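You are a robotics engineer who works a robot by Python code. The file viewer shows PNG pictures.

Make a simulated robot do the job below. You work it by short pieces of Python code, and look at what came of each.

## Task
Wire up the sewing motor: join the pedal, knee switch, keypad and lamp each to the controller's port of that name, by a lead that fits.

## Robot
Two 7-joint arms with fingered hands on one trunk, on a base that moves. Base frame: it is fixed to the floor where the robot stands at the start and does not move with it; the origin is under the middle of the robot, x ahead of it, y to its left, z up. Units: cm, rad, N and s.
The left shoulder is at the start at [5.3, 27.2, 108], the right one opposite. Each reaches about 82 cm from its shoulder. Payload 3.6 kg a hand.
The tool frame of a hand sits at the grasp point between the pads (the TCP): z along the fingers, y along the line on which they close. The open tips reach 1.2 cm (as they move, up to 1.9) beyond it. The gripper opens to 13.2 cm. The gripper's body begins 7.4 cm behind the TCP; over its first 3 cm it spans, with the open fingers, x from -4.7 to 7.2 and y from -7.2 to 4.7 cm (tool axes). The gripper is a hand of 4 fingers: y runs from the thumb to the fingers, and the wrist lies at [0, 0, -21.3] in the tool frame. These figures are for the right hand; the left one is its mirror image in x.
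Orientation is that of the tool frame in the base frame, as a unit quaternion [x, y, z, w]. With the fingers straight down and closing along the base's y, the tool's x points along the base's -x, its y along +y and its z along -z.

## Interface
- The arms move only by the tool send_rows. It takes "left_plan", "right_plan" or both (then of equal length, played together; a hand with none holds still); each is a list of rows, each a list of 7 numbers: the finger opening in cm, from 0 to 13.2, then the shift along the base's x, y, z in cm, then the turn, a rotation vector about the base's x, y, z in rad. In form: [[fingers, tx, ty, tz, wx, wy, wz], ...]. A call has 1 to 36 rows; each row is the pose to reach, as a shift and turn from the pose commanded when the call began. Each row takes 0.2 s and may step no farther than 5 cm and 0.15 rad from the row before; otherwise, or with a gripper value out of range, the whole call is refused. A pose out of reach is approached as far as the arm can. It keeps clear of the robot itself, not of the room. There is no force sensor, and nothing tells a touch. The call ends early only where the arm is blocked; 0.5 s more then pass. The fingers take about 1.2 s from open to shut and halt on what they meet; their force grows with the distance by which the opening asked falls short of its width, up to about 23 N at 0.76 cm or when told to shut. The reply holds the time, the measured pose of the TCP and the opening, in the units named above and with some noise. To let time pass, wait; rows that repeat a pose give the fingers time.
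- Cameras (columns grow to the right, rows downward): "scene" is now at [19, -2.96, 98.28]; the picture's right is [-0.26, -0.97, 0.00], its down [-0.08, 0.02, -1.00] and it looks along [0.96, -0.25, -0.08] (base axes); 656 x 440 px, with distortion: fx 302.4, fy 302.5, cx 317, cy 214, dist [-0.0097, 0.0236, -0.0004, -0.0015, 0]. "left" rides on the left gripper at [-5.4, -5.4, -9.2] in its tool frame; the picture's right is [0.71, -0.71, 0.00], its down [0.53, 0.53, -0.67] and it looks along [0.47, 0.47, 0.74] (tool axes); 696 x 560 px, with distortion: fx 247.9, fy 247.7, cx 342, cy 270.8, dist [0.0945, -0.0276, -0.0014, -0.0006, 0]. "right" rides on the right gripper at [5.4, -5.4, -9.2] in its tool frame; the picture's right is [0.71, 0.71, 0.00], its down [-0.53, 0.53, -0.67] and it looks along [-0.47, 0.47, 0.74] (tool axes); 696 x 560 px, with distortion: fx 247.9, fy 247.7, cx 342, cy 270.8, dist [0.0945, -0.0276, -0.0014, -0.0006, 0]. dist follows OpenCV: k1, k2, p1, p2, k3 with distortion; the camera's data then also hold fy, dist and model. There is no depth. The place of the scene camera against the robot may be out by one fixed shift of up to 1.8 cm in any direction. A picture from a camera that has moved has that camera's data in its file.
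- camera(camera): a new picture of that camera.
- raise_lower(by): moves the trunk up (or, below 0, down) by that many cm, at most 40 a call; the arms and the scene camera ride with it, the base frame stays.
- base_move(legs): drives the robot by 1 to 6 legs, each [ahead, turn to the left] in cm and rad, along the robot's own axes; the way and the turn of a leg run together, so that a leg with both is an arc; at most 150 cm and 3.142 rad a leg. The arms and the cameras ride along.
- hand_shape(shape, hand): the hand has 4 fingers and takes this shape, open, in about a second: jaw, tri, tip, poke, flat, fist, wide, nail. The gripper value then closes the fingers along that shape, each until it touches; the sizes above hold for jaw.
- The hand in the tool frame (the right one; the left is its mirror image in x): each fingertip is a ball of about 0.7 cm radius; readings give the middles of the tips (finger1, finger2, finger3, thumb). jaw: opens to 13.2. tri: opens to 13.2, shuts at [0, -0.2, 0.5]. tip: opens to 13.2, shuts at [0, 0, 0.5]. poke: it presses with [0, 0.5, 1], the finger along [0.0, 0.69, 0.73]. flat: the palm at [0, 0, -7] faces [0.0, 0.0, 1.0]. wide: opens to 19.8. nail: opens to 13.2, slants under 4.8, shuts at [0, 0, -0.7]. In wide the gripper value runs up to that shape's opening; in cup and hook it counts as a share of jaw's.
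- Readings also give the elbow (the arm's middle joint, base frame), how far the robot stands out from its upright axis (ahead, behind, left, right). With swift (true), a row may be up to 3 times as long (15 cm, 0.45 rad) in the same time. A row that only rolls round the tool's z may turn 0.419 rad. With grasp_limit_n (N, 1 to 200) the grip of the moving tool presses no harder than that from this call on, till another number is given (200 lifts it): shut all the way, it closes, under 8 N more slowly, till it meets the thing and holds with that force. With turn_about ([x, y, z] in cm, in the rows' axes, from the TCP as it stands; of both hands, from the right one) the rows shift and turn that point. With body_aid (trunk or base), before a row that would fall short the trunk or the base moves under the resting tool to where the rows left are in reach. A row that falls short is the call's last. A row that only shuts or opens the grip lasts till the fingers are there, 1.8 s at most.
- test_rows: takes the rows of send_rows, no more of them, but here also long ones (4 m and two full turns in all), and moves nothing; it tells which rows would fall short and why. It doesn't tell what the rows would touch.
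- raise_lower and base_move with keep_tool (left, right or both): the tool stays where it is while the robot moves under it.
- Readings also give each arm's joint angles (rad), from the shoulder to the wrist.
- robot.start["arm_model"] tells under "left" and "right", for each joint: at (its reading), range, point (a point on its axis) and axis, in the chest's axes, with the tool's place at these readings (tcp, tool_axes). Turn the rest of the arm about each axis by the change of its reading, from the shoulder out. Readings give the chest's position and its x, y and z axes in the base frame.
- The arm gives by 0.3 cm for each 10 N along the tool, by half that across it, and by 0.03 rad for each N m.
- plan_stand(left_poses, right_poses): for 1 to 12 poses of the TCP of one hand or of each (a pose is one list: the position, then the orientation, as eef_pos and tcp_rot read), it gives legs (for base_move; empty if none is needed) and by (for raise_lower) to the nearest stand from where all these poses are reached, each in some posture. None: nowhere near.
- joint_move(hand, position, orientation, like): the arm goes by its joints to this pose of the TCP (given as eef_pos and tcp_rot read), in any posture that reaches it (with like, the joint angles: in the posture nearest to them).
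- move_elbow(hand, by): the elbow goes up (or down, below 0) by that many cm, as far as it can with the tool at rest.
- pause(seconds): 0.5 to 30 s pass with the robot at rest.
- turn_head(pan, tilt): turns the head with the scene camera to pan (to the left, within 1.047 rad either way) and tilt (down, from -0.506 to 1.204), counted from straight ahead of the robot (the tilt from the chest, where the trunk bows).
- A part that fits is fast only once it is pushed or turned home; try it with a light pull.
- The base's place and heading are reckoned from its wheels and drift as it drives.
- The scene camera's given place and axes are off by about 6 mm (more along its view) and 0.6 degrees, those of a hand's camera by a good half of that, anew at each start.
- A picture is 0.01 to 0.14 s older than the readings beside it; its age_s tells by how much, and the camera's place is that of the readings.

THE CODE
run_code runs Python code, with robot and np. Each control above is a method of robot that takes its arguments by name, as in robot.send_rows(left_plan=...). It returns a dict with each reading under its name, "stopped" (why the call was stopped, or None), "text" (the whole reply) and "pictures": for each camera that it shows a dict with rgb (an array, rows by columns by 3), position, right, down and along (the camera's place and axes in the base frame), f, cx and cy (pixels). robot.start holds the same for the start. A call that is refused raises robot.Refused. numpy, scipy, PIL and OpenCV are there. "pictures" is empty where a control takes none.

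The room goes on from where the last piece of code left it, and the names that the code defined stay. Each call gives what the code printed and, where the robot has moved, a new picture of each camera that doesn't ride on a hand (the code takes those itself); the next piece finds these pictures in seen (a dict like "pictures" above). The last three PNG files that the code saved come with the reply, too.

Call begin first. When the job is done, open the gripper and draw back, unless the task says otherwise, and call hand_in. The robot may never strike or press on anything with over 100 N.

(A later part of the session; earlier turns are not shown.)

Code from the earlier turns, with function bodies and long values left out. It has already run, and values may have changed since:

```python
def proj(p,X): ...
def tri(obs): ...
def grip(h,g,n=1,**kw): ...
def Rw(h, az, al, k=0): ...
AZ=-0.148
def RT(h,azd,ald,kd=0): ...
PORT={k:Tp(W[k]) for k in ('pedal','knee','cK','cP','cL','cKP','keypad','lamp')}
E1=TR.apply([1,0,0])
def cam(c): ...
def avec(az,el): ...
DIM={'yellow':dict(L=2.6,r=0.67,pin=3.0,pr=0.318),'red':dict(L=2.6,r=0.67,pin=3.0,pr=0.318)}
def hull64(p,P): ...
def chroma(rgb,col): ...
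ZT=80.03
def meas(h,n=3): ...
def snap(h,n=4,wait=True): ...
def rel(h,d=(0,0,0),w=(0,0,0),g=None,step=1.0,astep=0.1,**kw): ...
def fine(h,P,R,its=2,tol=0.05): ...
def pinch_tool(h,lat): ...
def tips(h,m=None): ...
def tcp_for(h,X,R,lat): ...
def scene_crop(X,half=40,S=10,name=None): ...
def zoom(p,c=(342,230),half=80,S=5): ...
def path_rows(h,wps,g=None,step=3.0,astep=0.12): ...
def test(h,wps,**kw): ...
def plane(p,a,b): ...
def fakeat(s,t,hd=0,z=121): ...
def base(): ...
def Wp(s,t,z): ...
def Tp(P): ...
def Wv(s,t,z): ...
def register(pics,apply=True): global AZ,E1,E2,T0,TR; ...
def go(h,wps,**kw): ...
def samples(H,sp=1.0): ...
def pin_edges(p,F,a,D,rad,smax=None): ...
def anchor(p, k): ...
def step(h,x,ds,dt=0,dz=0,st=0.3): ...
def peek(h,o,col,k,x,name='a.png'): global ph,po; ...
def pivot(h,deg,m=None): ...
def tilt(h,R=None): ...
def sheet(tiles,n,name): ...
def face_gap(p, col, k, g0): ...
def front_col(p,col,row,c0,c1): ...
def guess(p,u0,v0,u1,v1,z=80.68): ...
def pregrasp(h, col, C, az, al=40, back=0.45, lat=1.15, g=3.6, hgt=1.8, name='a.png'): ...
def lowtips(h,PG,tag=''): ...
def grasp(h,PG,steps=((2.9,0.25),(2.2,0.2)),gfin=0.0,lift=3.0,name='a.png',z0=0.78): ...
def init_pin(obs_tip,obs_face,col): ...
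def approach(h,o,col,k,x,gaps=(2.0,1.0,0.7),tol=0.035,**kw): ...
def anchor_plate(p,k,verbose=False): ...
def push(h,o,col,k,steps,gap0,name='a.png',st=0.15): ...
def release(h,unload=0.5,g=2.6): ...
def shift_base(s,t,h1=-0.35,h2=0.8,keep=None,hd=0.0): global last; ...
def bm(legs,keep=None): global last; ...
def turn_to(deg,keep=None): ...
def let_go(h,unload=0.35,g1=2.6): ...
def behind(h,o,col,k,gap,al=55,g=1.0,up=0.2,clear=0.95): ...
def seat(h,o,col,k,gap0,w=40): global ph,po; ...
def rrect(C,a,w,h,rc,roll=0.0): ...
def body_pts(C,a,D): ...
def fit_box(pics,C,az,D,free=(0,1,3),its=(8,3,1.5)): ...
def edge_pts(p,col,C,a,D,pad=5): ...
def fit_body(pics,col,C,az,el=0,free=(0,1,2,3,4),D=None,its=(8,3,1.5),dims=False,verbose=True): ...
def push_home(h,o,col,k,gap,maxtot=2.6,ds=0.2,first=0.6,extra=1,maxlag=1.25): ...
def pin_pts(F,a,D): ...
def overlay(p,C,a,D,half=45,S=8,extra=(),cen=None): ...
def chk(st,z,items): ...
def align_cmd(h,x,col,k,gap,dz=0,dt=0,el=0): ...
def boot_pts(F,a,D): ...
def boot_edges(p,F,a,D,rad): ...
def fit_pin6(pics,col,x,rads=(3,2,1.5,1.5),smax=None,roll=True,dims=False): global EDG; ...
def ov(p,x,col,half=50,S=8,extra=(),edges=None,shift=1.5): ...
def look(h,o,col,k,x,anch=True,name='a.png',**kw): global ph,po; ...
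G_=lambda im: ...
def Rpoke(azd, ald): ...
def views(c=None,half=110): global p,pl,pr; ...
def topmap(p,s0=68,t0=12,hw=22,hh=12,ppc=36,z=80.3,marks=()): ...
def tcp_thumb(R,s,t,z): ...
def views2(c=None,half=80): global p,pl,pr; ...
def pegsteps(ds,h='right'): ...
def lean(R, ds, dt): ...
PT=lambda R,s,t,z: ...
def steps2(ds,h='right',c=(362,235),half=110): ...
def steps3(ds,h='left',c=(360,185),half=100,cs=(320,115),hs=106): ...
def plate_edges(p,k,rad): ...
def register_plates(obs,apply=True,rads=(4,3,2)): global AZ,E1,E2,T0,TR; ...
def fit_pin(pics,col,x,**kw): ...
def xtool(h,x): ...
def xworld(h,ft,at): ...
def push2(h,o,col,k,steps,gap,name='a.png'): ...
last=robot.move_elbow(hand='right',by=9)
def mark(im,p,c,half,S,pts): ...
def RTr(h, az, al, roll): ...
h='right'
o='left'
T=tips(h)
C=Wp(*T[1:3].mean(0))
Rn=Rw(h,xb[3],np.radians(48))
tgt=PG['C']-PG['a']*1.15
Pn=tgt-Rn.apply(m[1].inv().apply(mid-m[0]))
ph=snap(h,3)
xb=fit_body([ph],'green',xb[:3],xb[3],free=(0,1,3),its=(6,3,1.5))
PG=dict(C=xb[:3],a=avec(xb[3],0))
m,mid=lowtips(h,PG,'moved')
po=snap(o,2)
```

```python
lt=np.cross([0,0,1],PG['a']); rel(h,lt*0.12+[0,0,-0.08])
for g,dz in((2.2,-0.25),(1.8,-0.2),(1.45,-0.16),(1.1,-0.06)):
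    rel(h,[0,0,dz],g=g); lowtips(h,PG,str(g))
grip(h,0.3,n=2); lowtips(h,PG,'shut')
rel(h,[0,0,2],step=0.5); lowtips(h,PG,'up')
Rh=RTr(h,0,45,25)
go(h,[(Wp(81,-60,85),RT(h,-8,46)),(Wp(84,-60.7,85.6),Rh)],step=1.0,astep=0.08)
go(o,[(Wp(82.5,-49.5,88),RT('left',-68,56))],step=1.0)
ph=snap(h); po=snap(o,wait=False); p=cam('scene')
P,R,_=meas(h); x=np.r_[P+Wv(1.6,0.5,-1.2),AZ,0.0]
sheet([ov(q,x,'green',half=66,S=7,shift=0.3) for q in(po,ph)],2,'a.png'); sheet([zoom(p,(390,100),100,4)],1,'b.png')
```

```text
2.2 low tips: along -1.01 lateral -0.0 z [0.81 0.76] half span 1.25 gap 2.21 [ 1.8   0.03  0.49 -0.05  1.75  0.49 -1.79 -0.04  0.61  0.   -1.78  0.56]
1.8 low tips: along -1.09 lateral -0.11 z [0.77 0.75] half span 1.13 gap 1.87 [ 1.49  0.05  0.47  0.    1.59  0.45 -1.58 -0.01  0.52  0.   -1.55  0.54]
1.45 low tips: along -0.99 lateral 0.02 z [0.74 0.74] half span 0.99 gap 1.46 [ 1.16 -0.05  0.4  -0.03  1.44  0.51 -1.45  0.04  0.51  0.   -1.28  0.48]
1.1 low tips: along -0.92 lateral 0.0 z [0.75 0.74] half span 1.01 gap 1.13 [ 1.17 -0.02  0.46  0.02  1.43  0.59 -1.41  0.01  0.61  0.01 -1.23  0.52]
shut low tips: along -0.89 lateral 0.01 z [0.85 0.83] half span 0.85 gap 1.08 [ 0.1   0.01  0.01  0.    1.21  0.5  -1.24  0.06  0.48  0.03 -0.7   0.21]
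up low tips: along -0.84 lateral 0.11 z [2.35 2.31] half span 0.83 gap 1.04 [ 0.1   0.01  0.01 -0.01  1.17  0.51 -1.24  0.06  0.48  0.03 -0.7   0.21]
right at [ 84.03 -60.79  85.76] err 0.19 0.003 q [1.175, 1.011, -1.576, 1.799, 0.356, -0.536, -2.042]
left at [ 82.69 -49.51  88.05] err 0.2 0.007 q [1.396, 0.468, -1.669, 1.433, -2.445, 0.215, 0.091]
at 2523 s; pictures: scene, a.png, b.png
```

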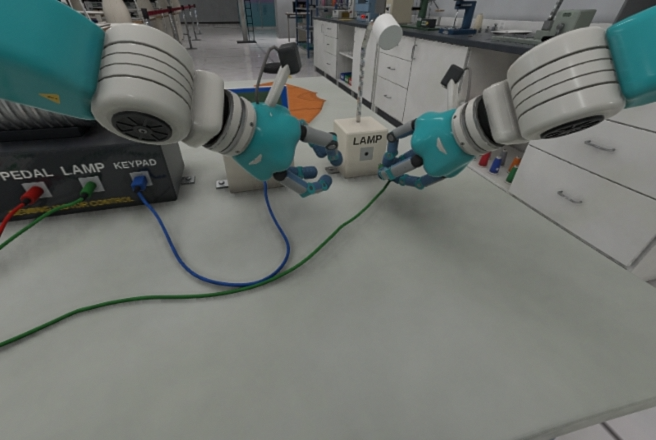

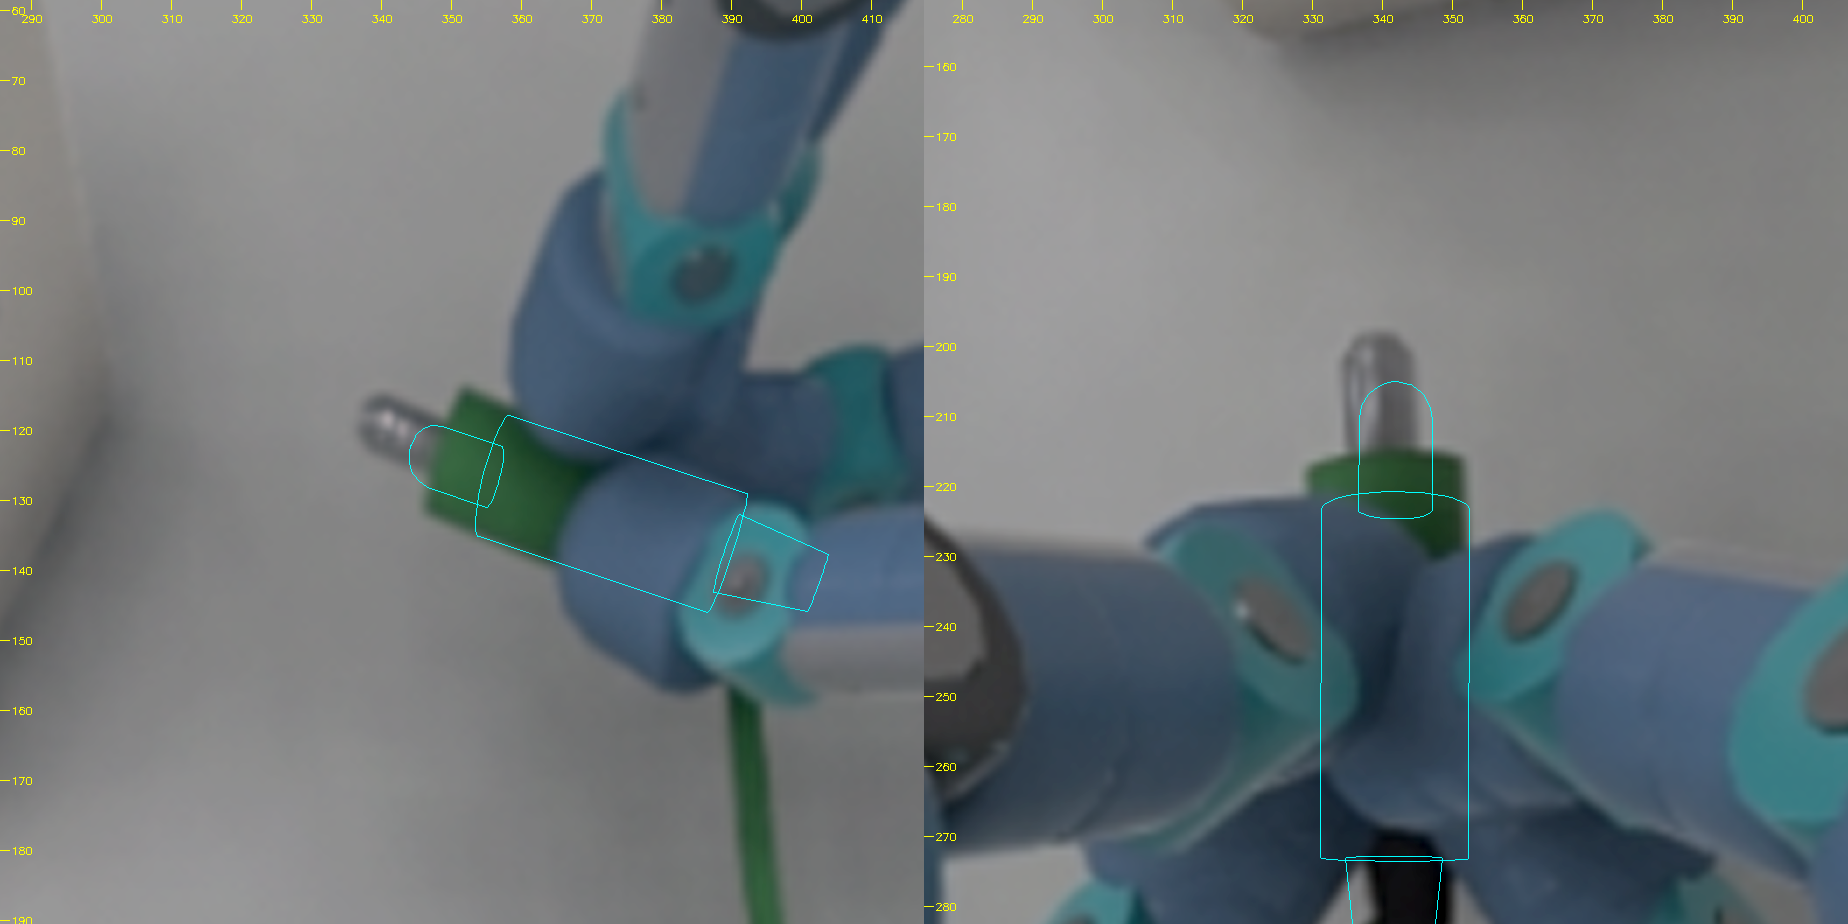

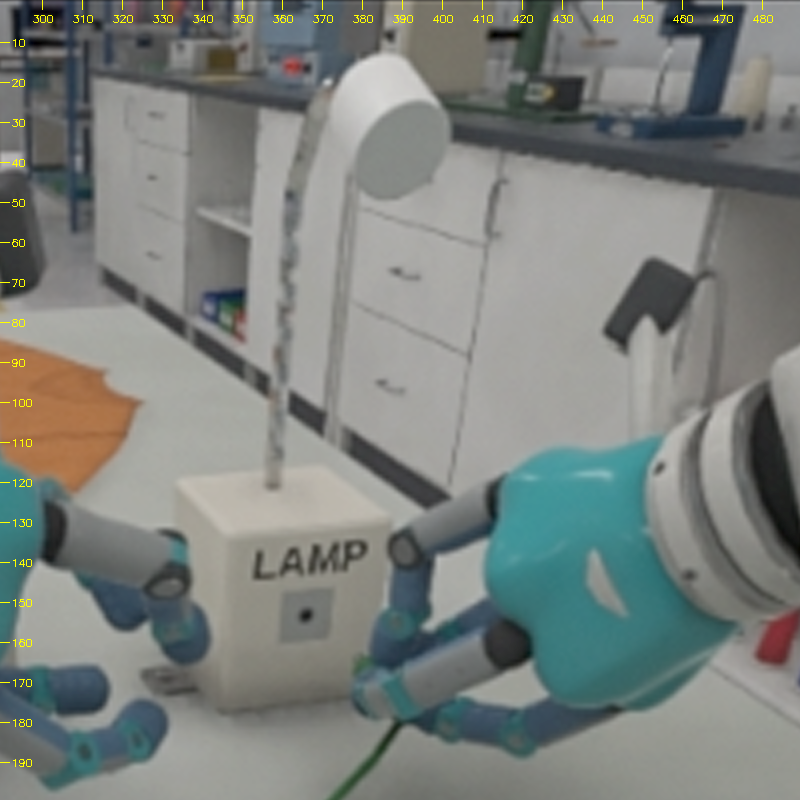

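```python
k='lamp'; col='green'
tip,e=tri([(ph,339,198),(po,337,118)]); print(Tp(tip),e)
x=np.r_[tip-E1*0.95,AZ+0.03,0.03]
x=fit_pin([po,ph],col,x,roll=False,rads=(4,3,2))
x=look(h,o,col,k,x,anch='plate',roll=False,name='b.png')
d,w,x=align_cmd(h,x,col,k,2.0); print(Tp(Wp(0,0,0)+d),np.degrees(w)); rel(h,d,w,step=0.5,astep=0.04)
go(o,[(Wp(84.5,-50.3,87.8),RT('left',-70,57))],step=0.7)
x=look(h,o,col,k,x,anch='plate',roll=False)
```

```text
[ 87.01 -60.21  84.8 ] [array([-0.3, -2.2]), array([1.3, 0.9])]
pin: face [85.939, -60.252, 84.7] tip [86.882, -60.231, 84.816] az 1.22 el 7.0 roll 0.0 med 0.11 [25, 37] [39, 65] [0, 18]
  plate anchor [0.17 0.01] 118 0.01
  plate anchor [ 0.1  -0.08] 162 0.24
pin: face [86.027, -60.312, 84.761] tip [86.97, -60.29, 84.874] az 1.29 el 6.79 roll 0.0 med 0.09 [26, 37] [73, 65] [0, 18]
  tip - port [-5.04, -0.029, 0.434]
[ 3.16  0.09 -0.09] [ 1.3   6.66 -1.29]
left at [ 84.5  -50.39  87.99] err 0.21 0.004 q [1.485, 0.408, -1.806, 1.293, -2.335, 0.049, 0.084]
  plate anchor [ 0.08 -0.27] 111 0.0
  plate anchor [0.1  0.02] 141 0.0
pin: face [89.075, -60.131, 84.485] tip [90.022, -60.101, 84.418] az 1.79 el -4.04 roll 0.0 med 0.11 [12, 31] [64, 67] [0, 21]
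  tip - port [-1.988, 0.161, -0.022]
at 2537 s; pictures: scene, b.png, a.png
```

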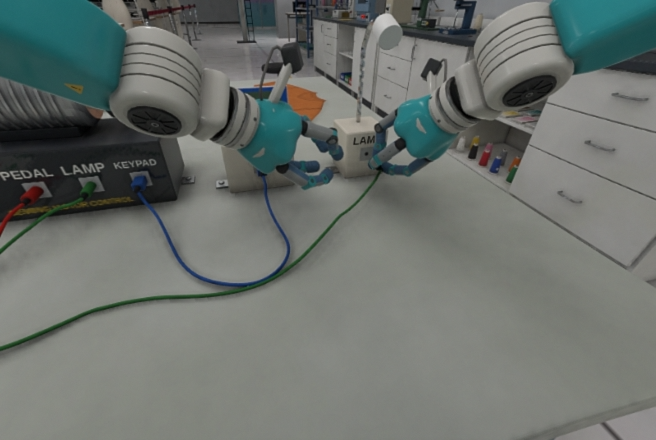

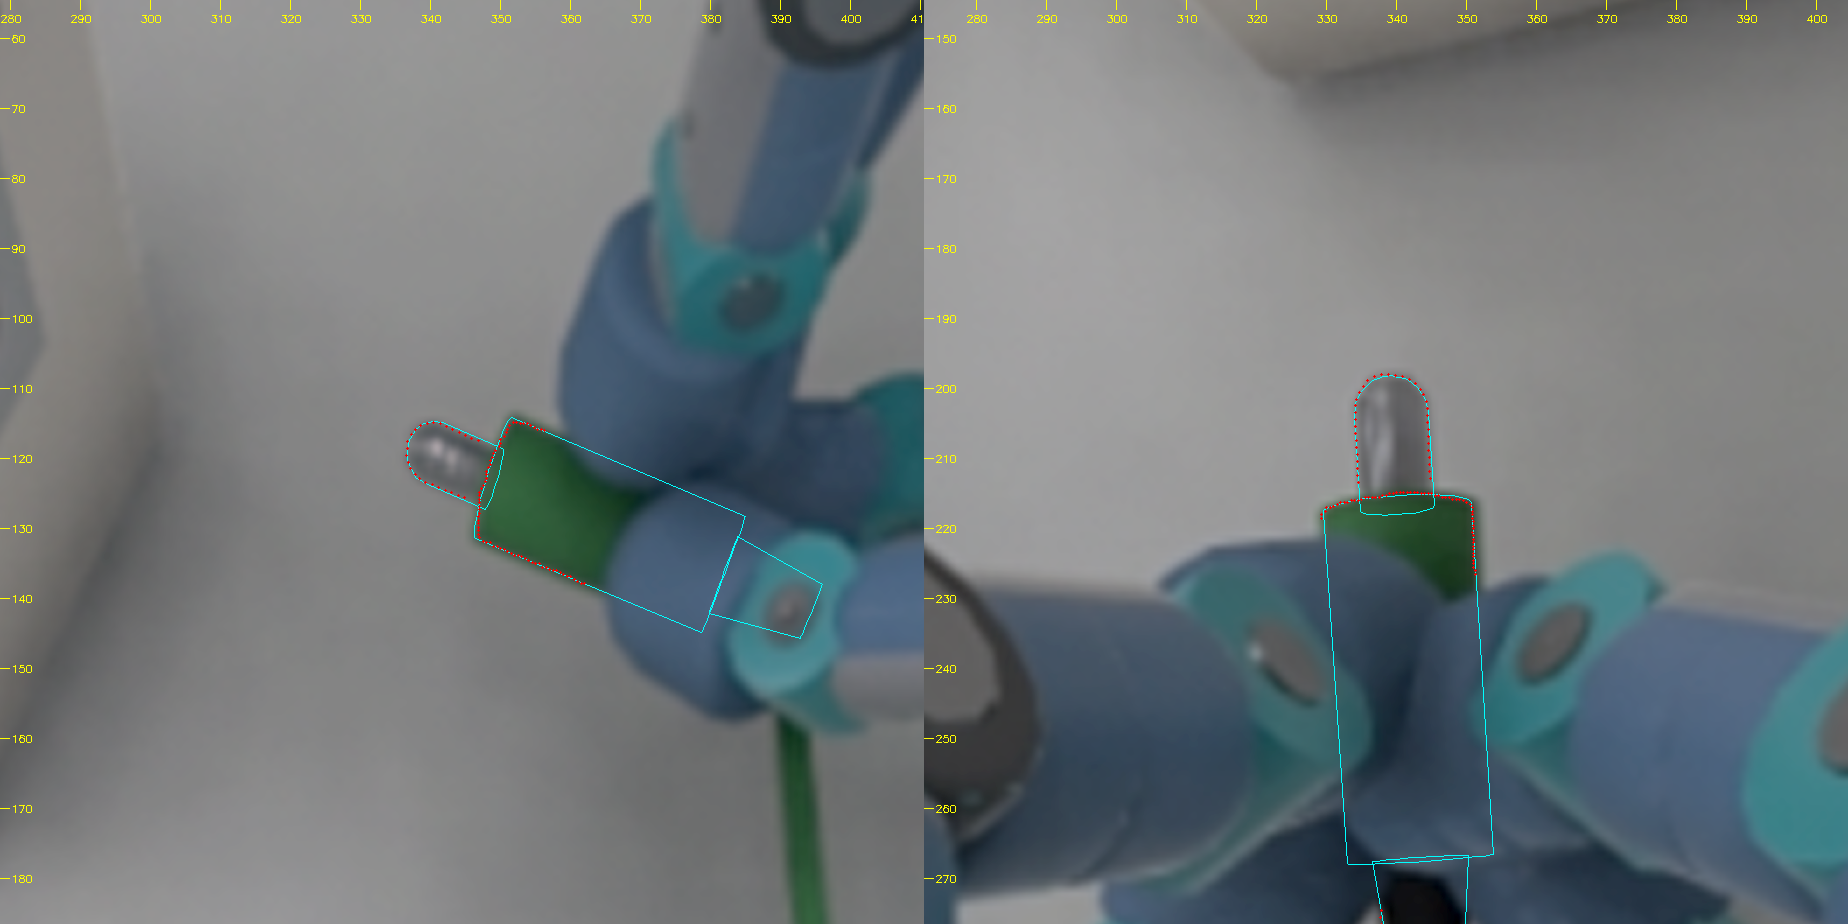

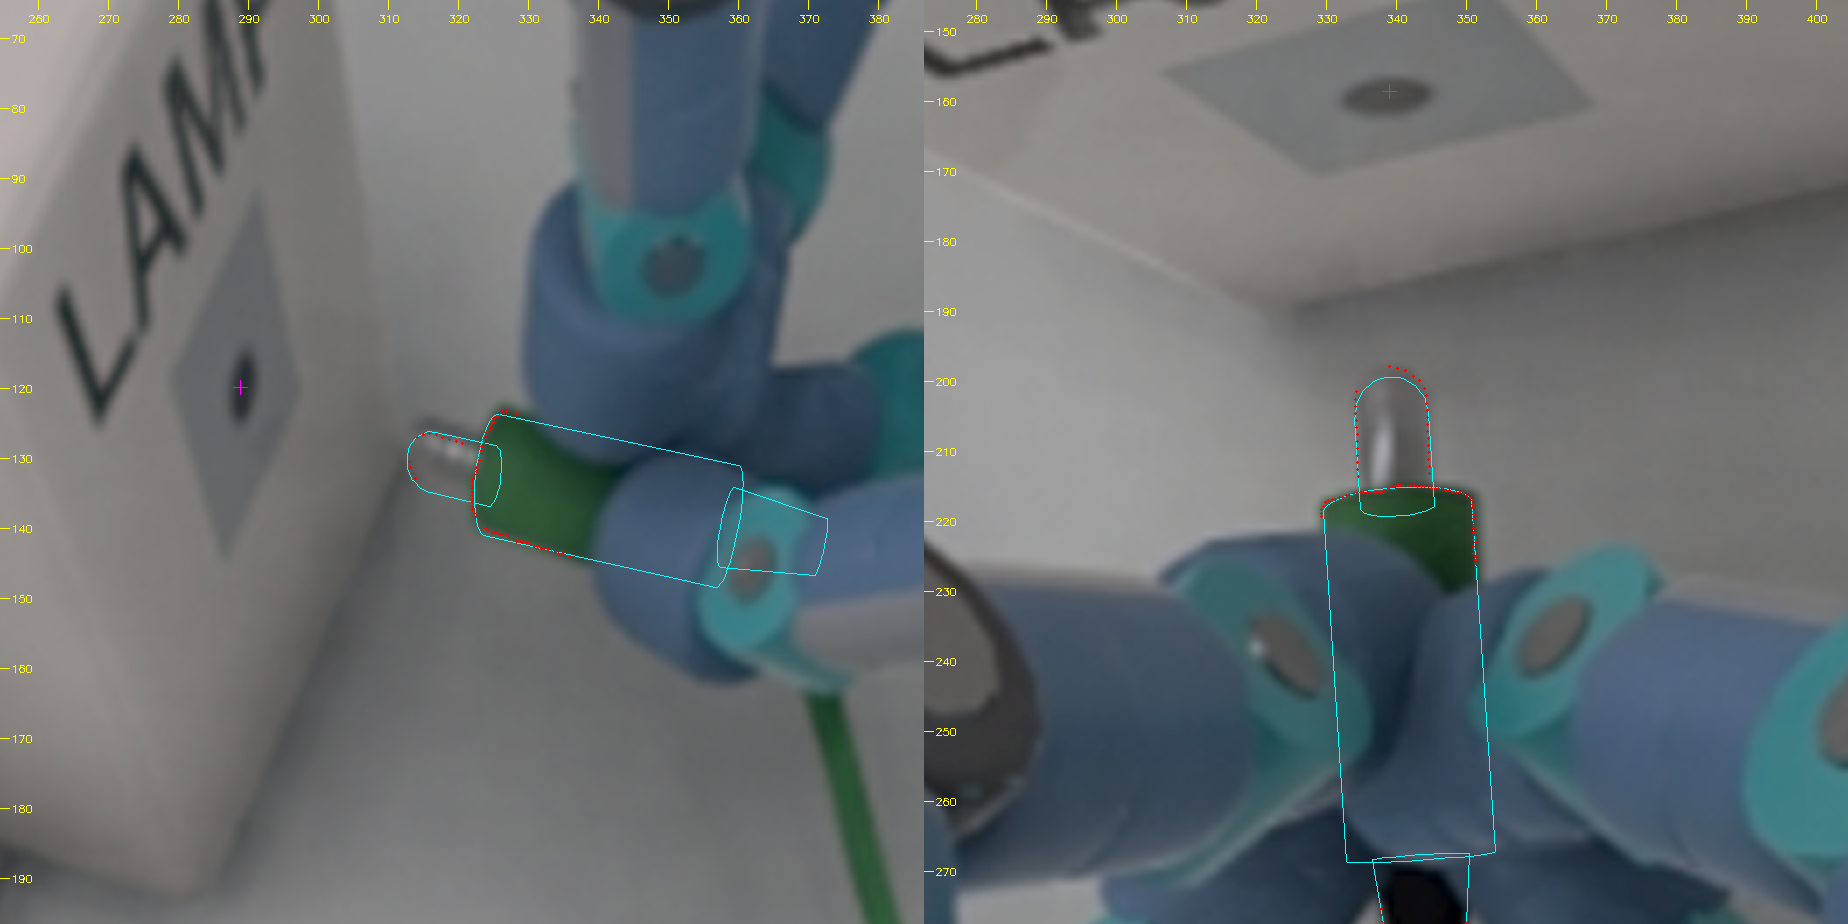

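```python
x[3]=AZ+np.radians(1.0); x[4]=np.radians(-2.3)
d,w,x=align_cmd(h,x,col,k,0.9); rel(h,d,w,step=0.3,astep=0.03); x=look(h,o,col,k,x,anch='plate',roll=False,name='b.png')
x1=x.copy(); x=look(h,o,col,k,x,anch='plate',roll=False)
p=cam('scene'); sheet([zoom(p,(390,100),100,4)],1,'b.png'); print(last['right_joint angles'])
```

```text
plate anchor [ 0.08 -0.26] 110 0.01
  plate anchor [0.28 0.06] 134 0.23
pin: face [90.24, -60.309, 84.476] tip [91.189, -60.332, 84.522] az -1.41 el 2.77 roll 0.0 med 0.09 [21, 26] [61, 68] [0, 19]
  tip - port [-0.821, -0.071, 0.082]
  plate anchor [ 0.08 -0.27] 111 0.02
  plate anchor [0.28 0.06] 134 0.23
pin: face [90.239, -60.31, 84.485] tip [91.188, -60.334, 84.532] az -1.44 el 2.84 roll 0.0 med 0.08 [23, 26] [61, 68] [0, 19]
  tip - port [-0.822, -0.072, 0.092]
[1.326, 0.906, -1.703, 1.597, 0.628, -0.45, -2.126]
at 2552 s; pictures: scene, a.png, b.png
```

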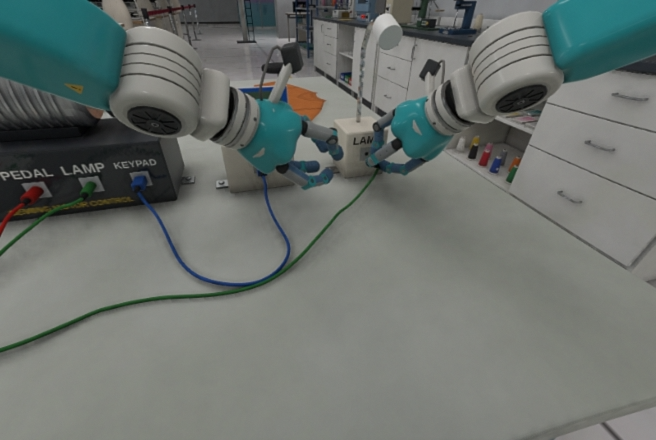

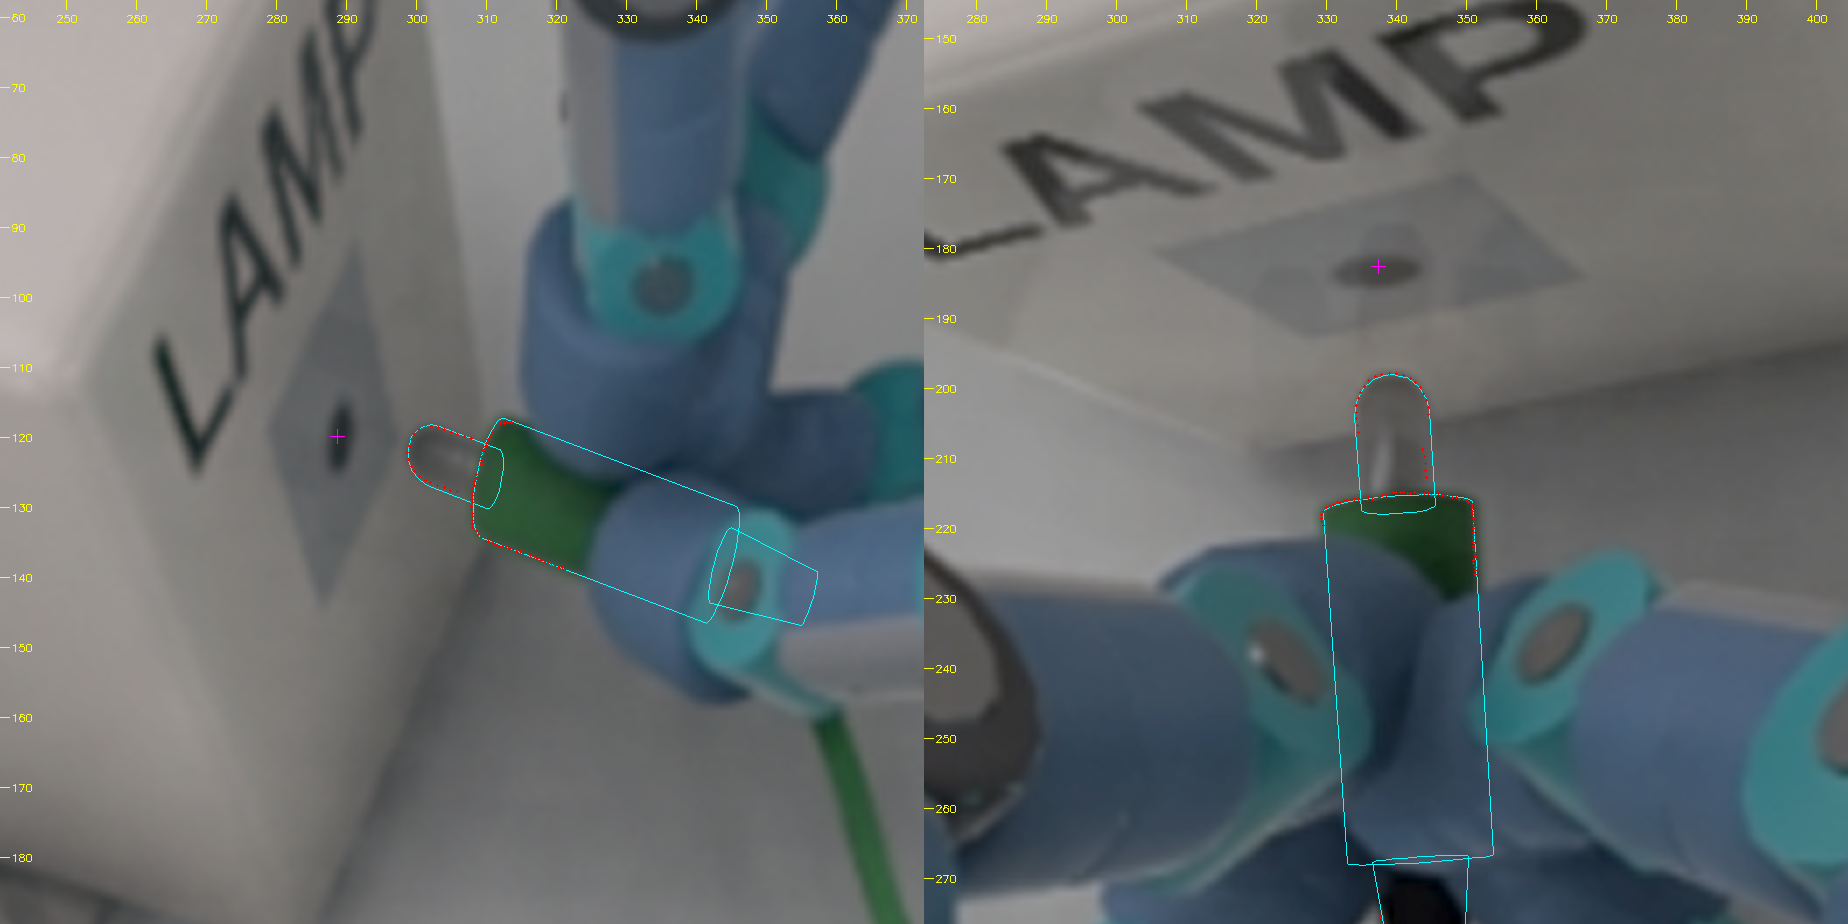

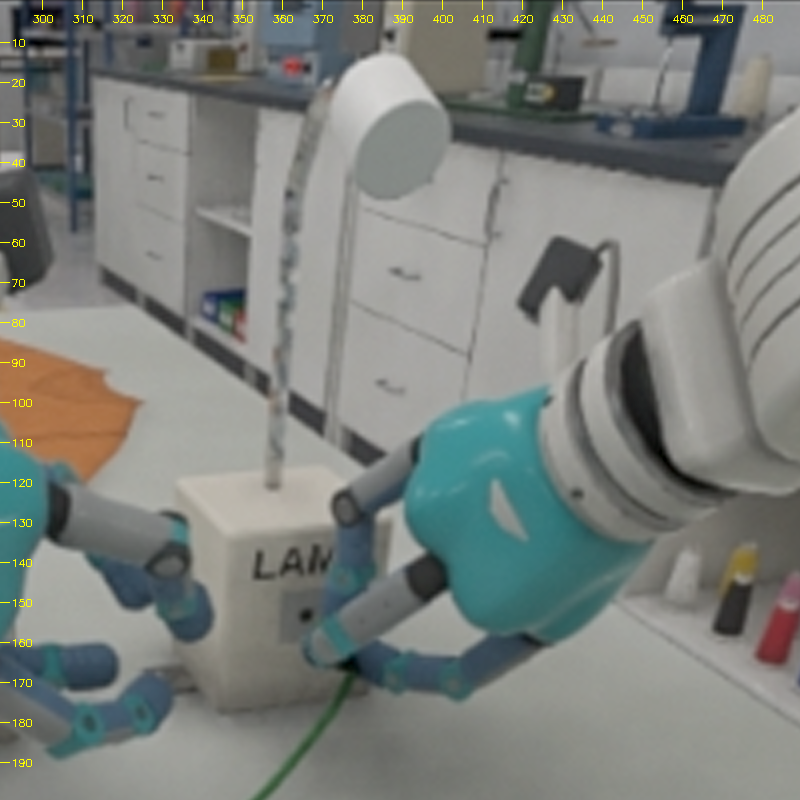

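```python
d,w,x=align_cmd(h,x,col,k,0.3,el=0.5); rel(h,d,w,step=0.2,astep=0.02); x=look(h,o,col,k,x,anch='plate',roll=False)
```

```text
plate anchor [ 0.08 -0.27] 103 0.0
  plate anchor [ 0.19 -0.01] 106 0.02
pin: face [90.686, -60.257, 84.381] tip [91.636, -60.255, 84.391] az 0.13 el 0.61 roll 0.0 med 0.09 [22, 33] [60, 69] [0, 21]
  tip - port [-0.374, 0.007, -0.049]
at 2560 s; pictures: scene, a.png
```

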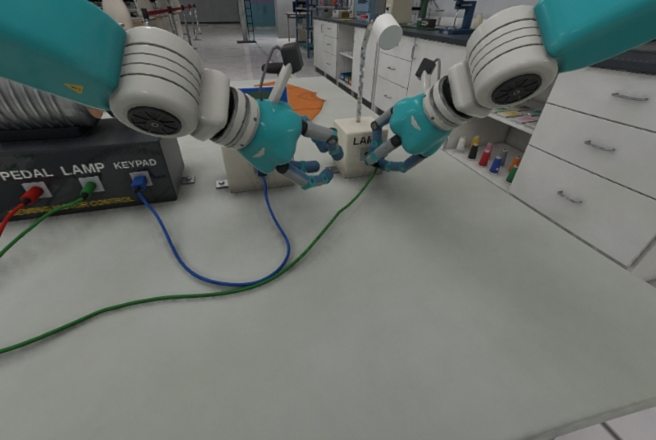

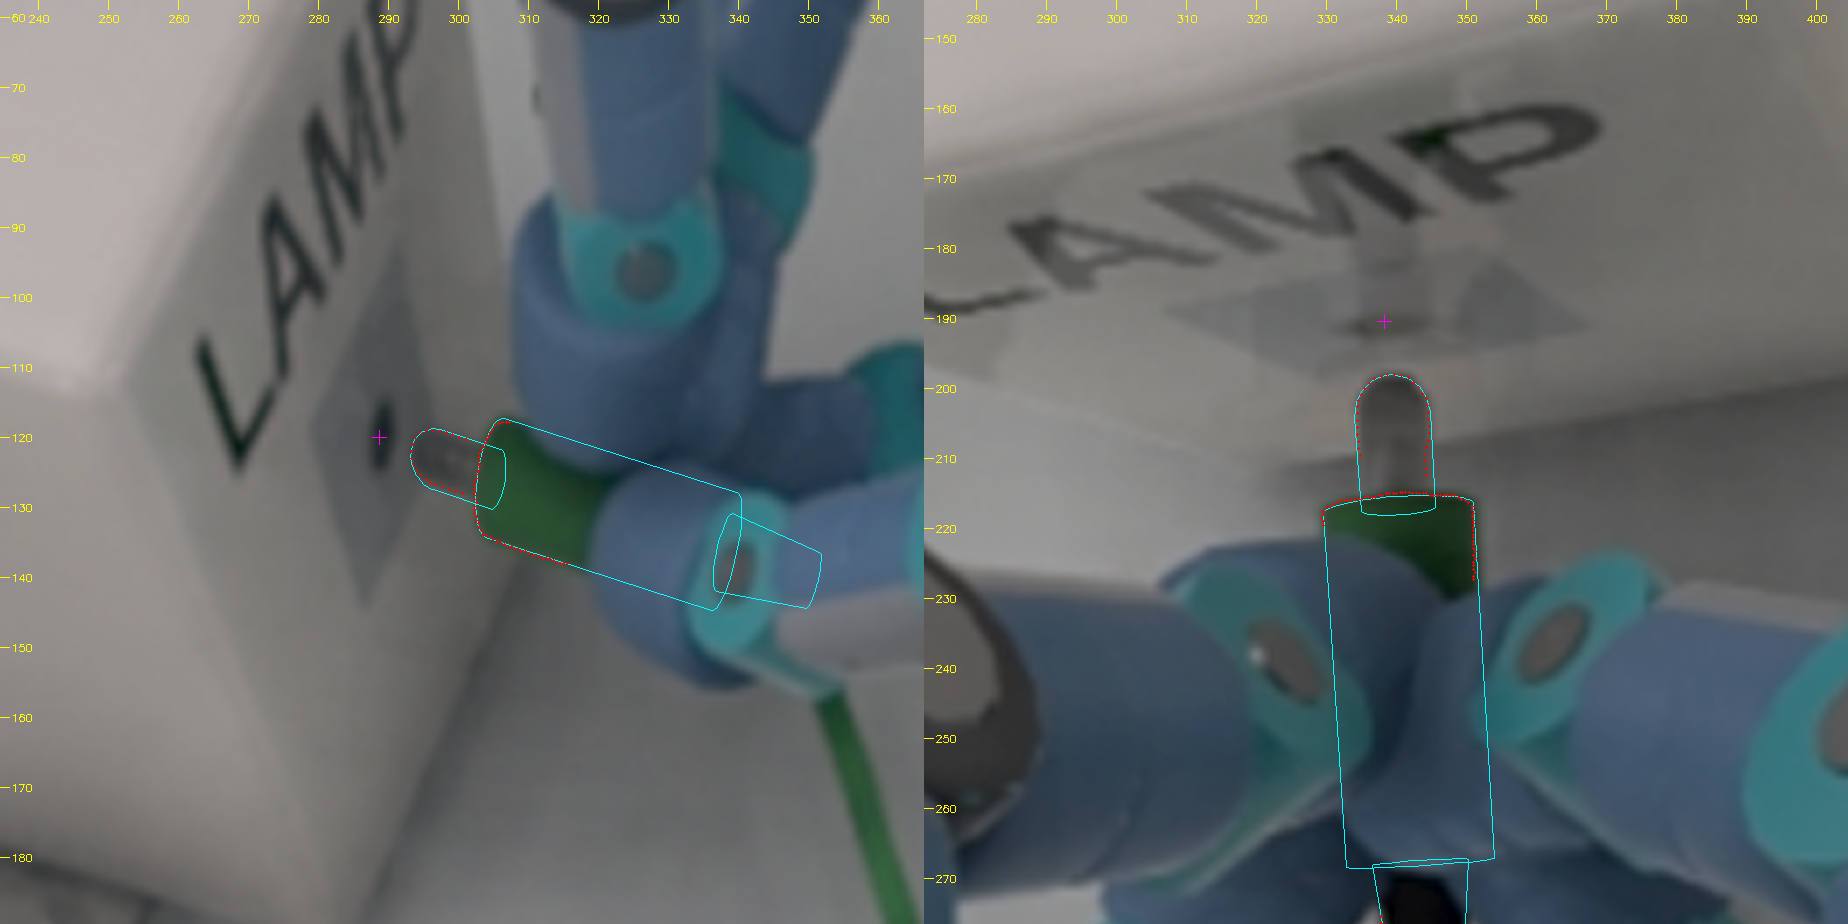

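```python
gap=PORT[k][0]-Tp(x[:3])[0]
gap=push2(h,o,col,k,[(0.45,0.0,0.04),(0.3,0.0,0.0),(0.25,-0.02,0.02)],gap)
```

```text
sent [0.45 0.   0.04] hand [0.48 0.11 0.1 ] gap 0.9 tilt deg [-1.8 -0.6]
sent [0.75 0.   0.04] hand [ 0.59  0.03 -0.05] gap 0.72 tilt deg [-2.1  0.4]
sent [ 1.   -0.02  0.06] hand [ 0.7   0.12 -0.01] gap 0.64 tilt deg [-2.5  0.9]
at 2575 s; pictures: scene, a.png
```

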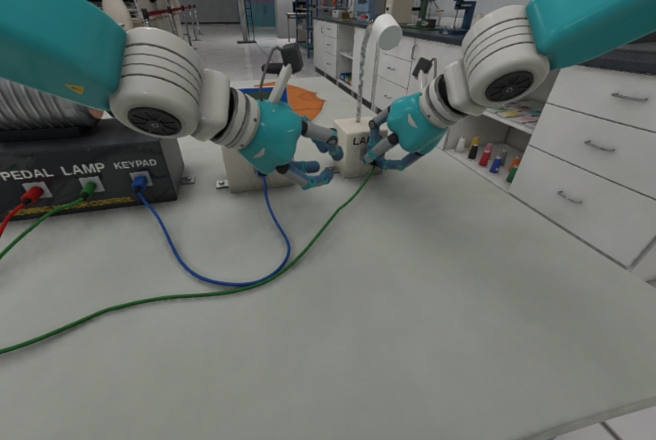

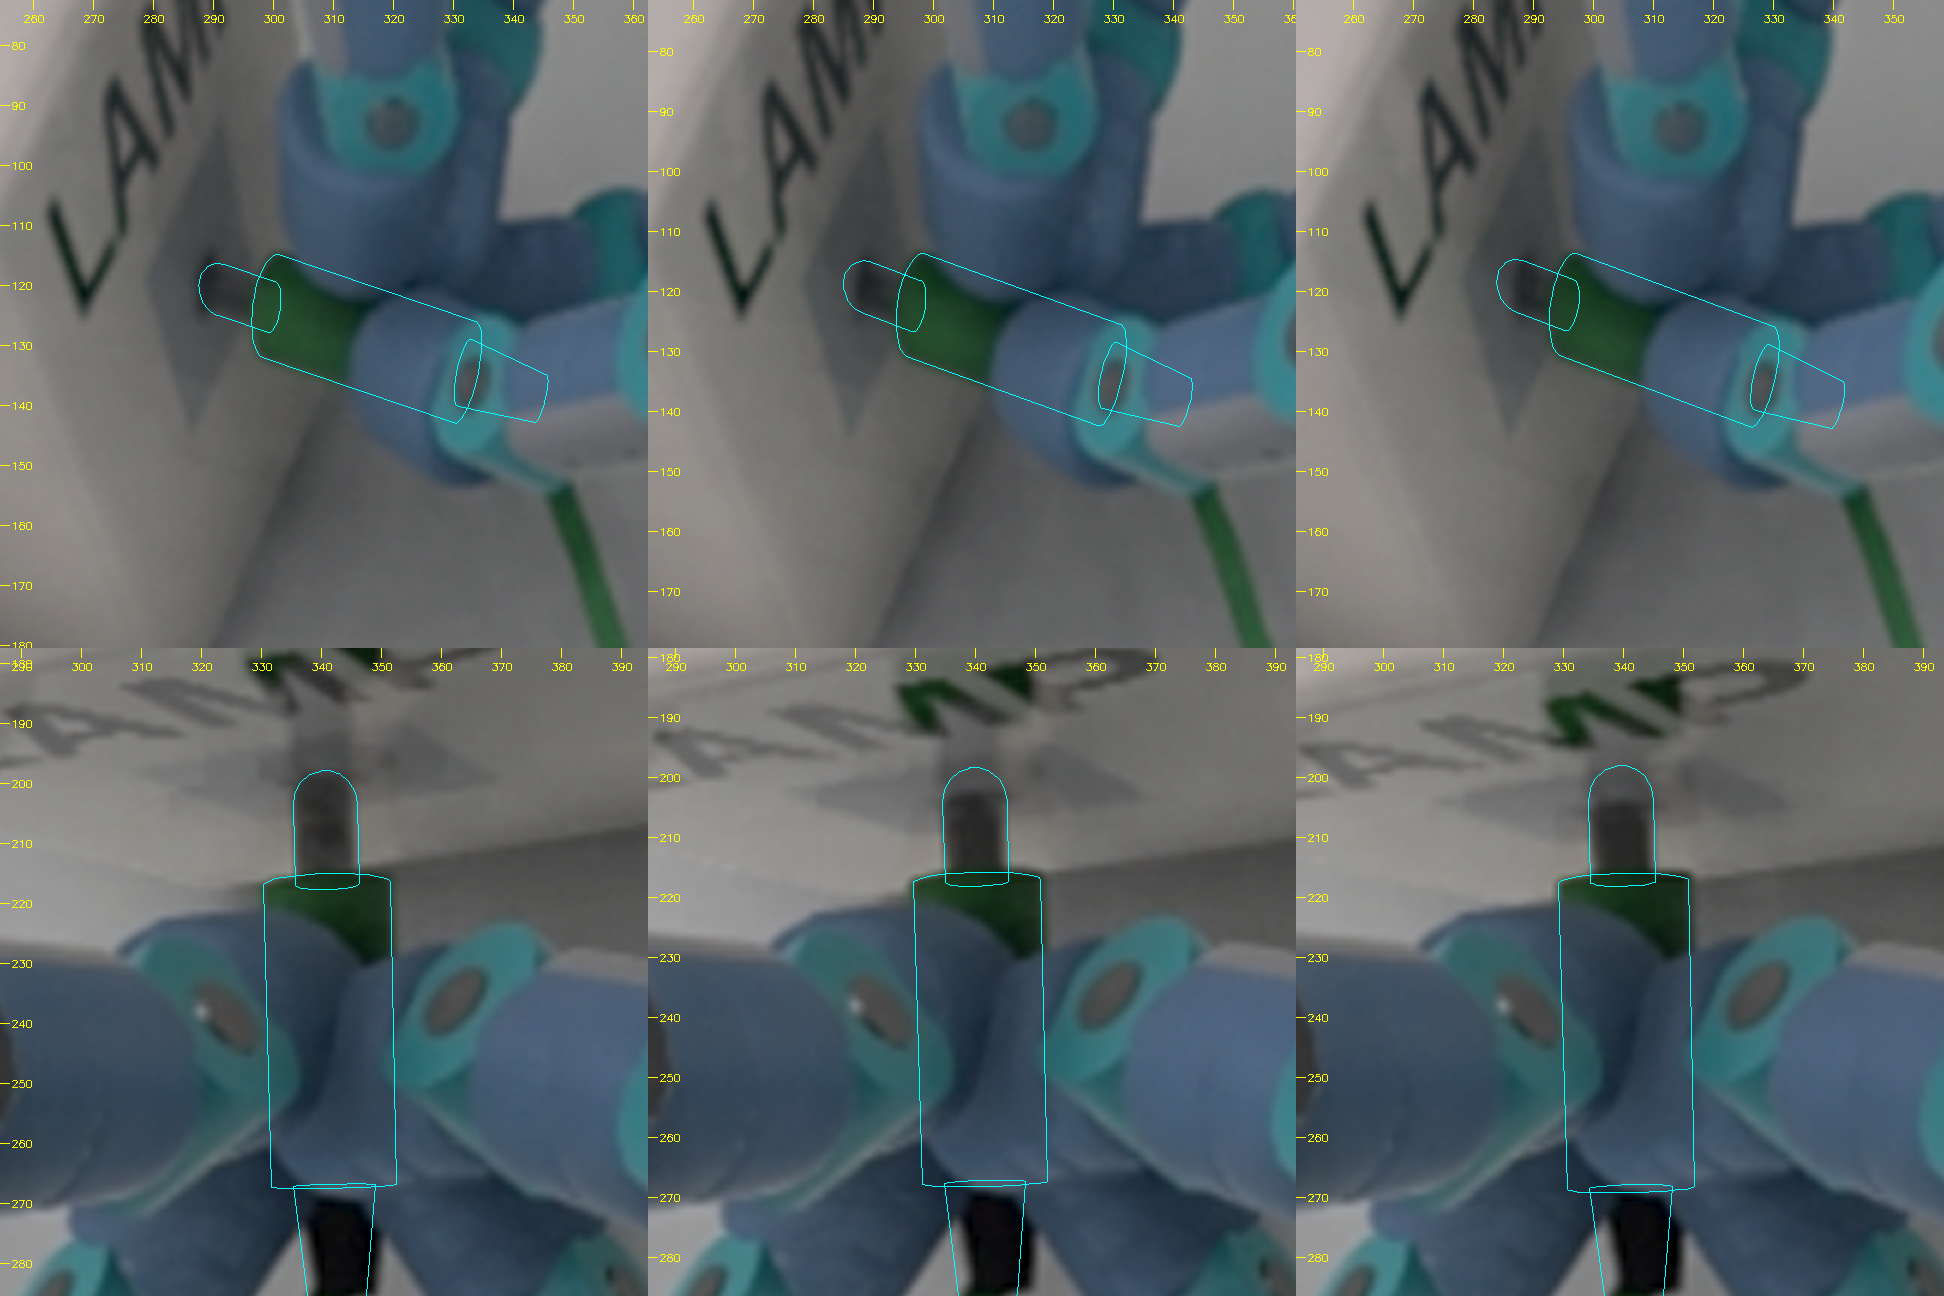

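```python
gap=push2(h,o,col,k,[(0.25,-0.12,0.06),(0.25,-0.06,0.04),(0.2,-0.04,0.02)],gap)
```

```text
sent [ 0.25 -0.12  0.06] hand [ 0.11 -0.09  0.1 ] gap 0.55 tilt deg [0. 2.]
sent [ 0.5  -0.18  0.1 ] hand [ 0.1  -0.13 -0.14] gap 0.48 tilt deg [-1.4  1. ]
sent [ 0.7  -0.22  0.12] hand [ 0.54 -0.25  0.03] gap 0.1 tilt deg [2.3 0.8]
at 2590 s; pictures: scene, a.png
```

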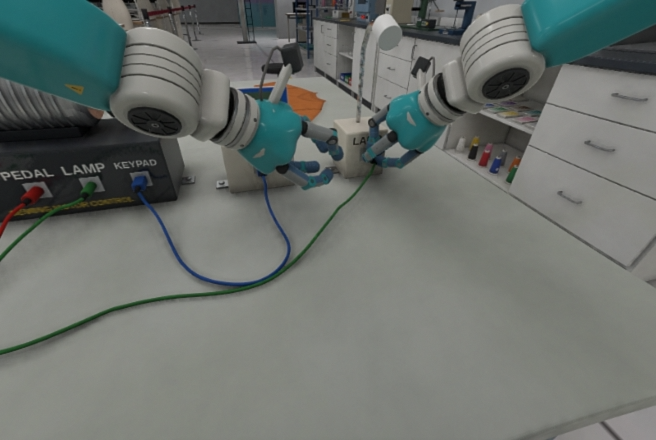

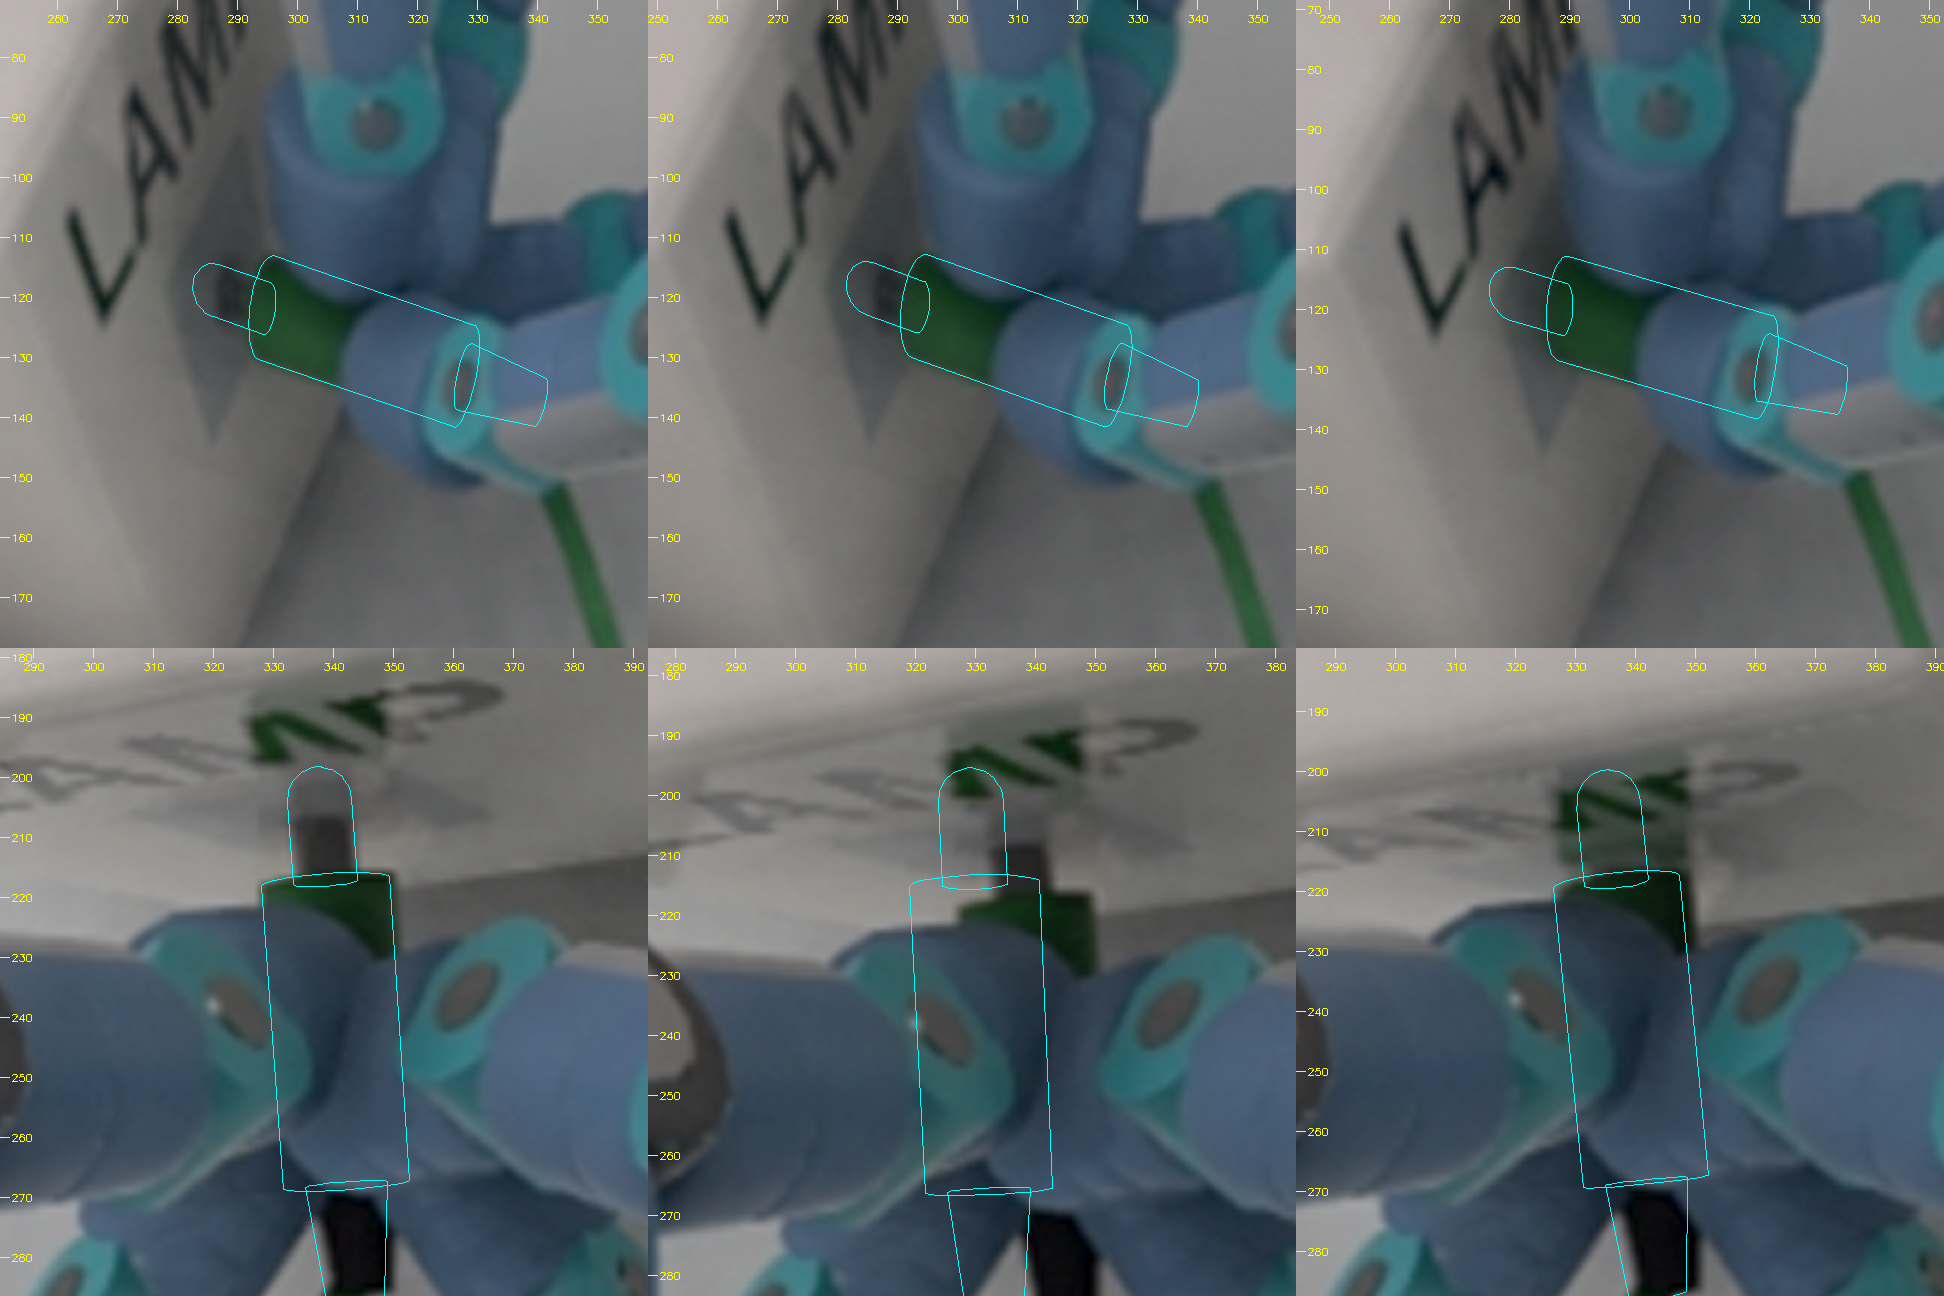

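```python
gap=push2(h,o,col,k,[(0.2,0.04,0.0)],gap,name='b.png'); gap=push2(h,o,col,k,[(0.15,0.0,0.0)],gap)
```

```text
sent [0.2  0.04 0.  ] hand [ 0.11  0.13 -0.08] gap 0.06 tilt deg [-0.4 -0.5]
sent [0.15 0.   0.  ] hand [0.02 0.01 0.  ] gap 0.04 tilt deg [ 0.1 -0.2]
at 2604 s; pictures: scene, b.png, a.png
```

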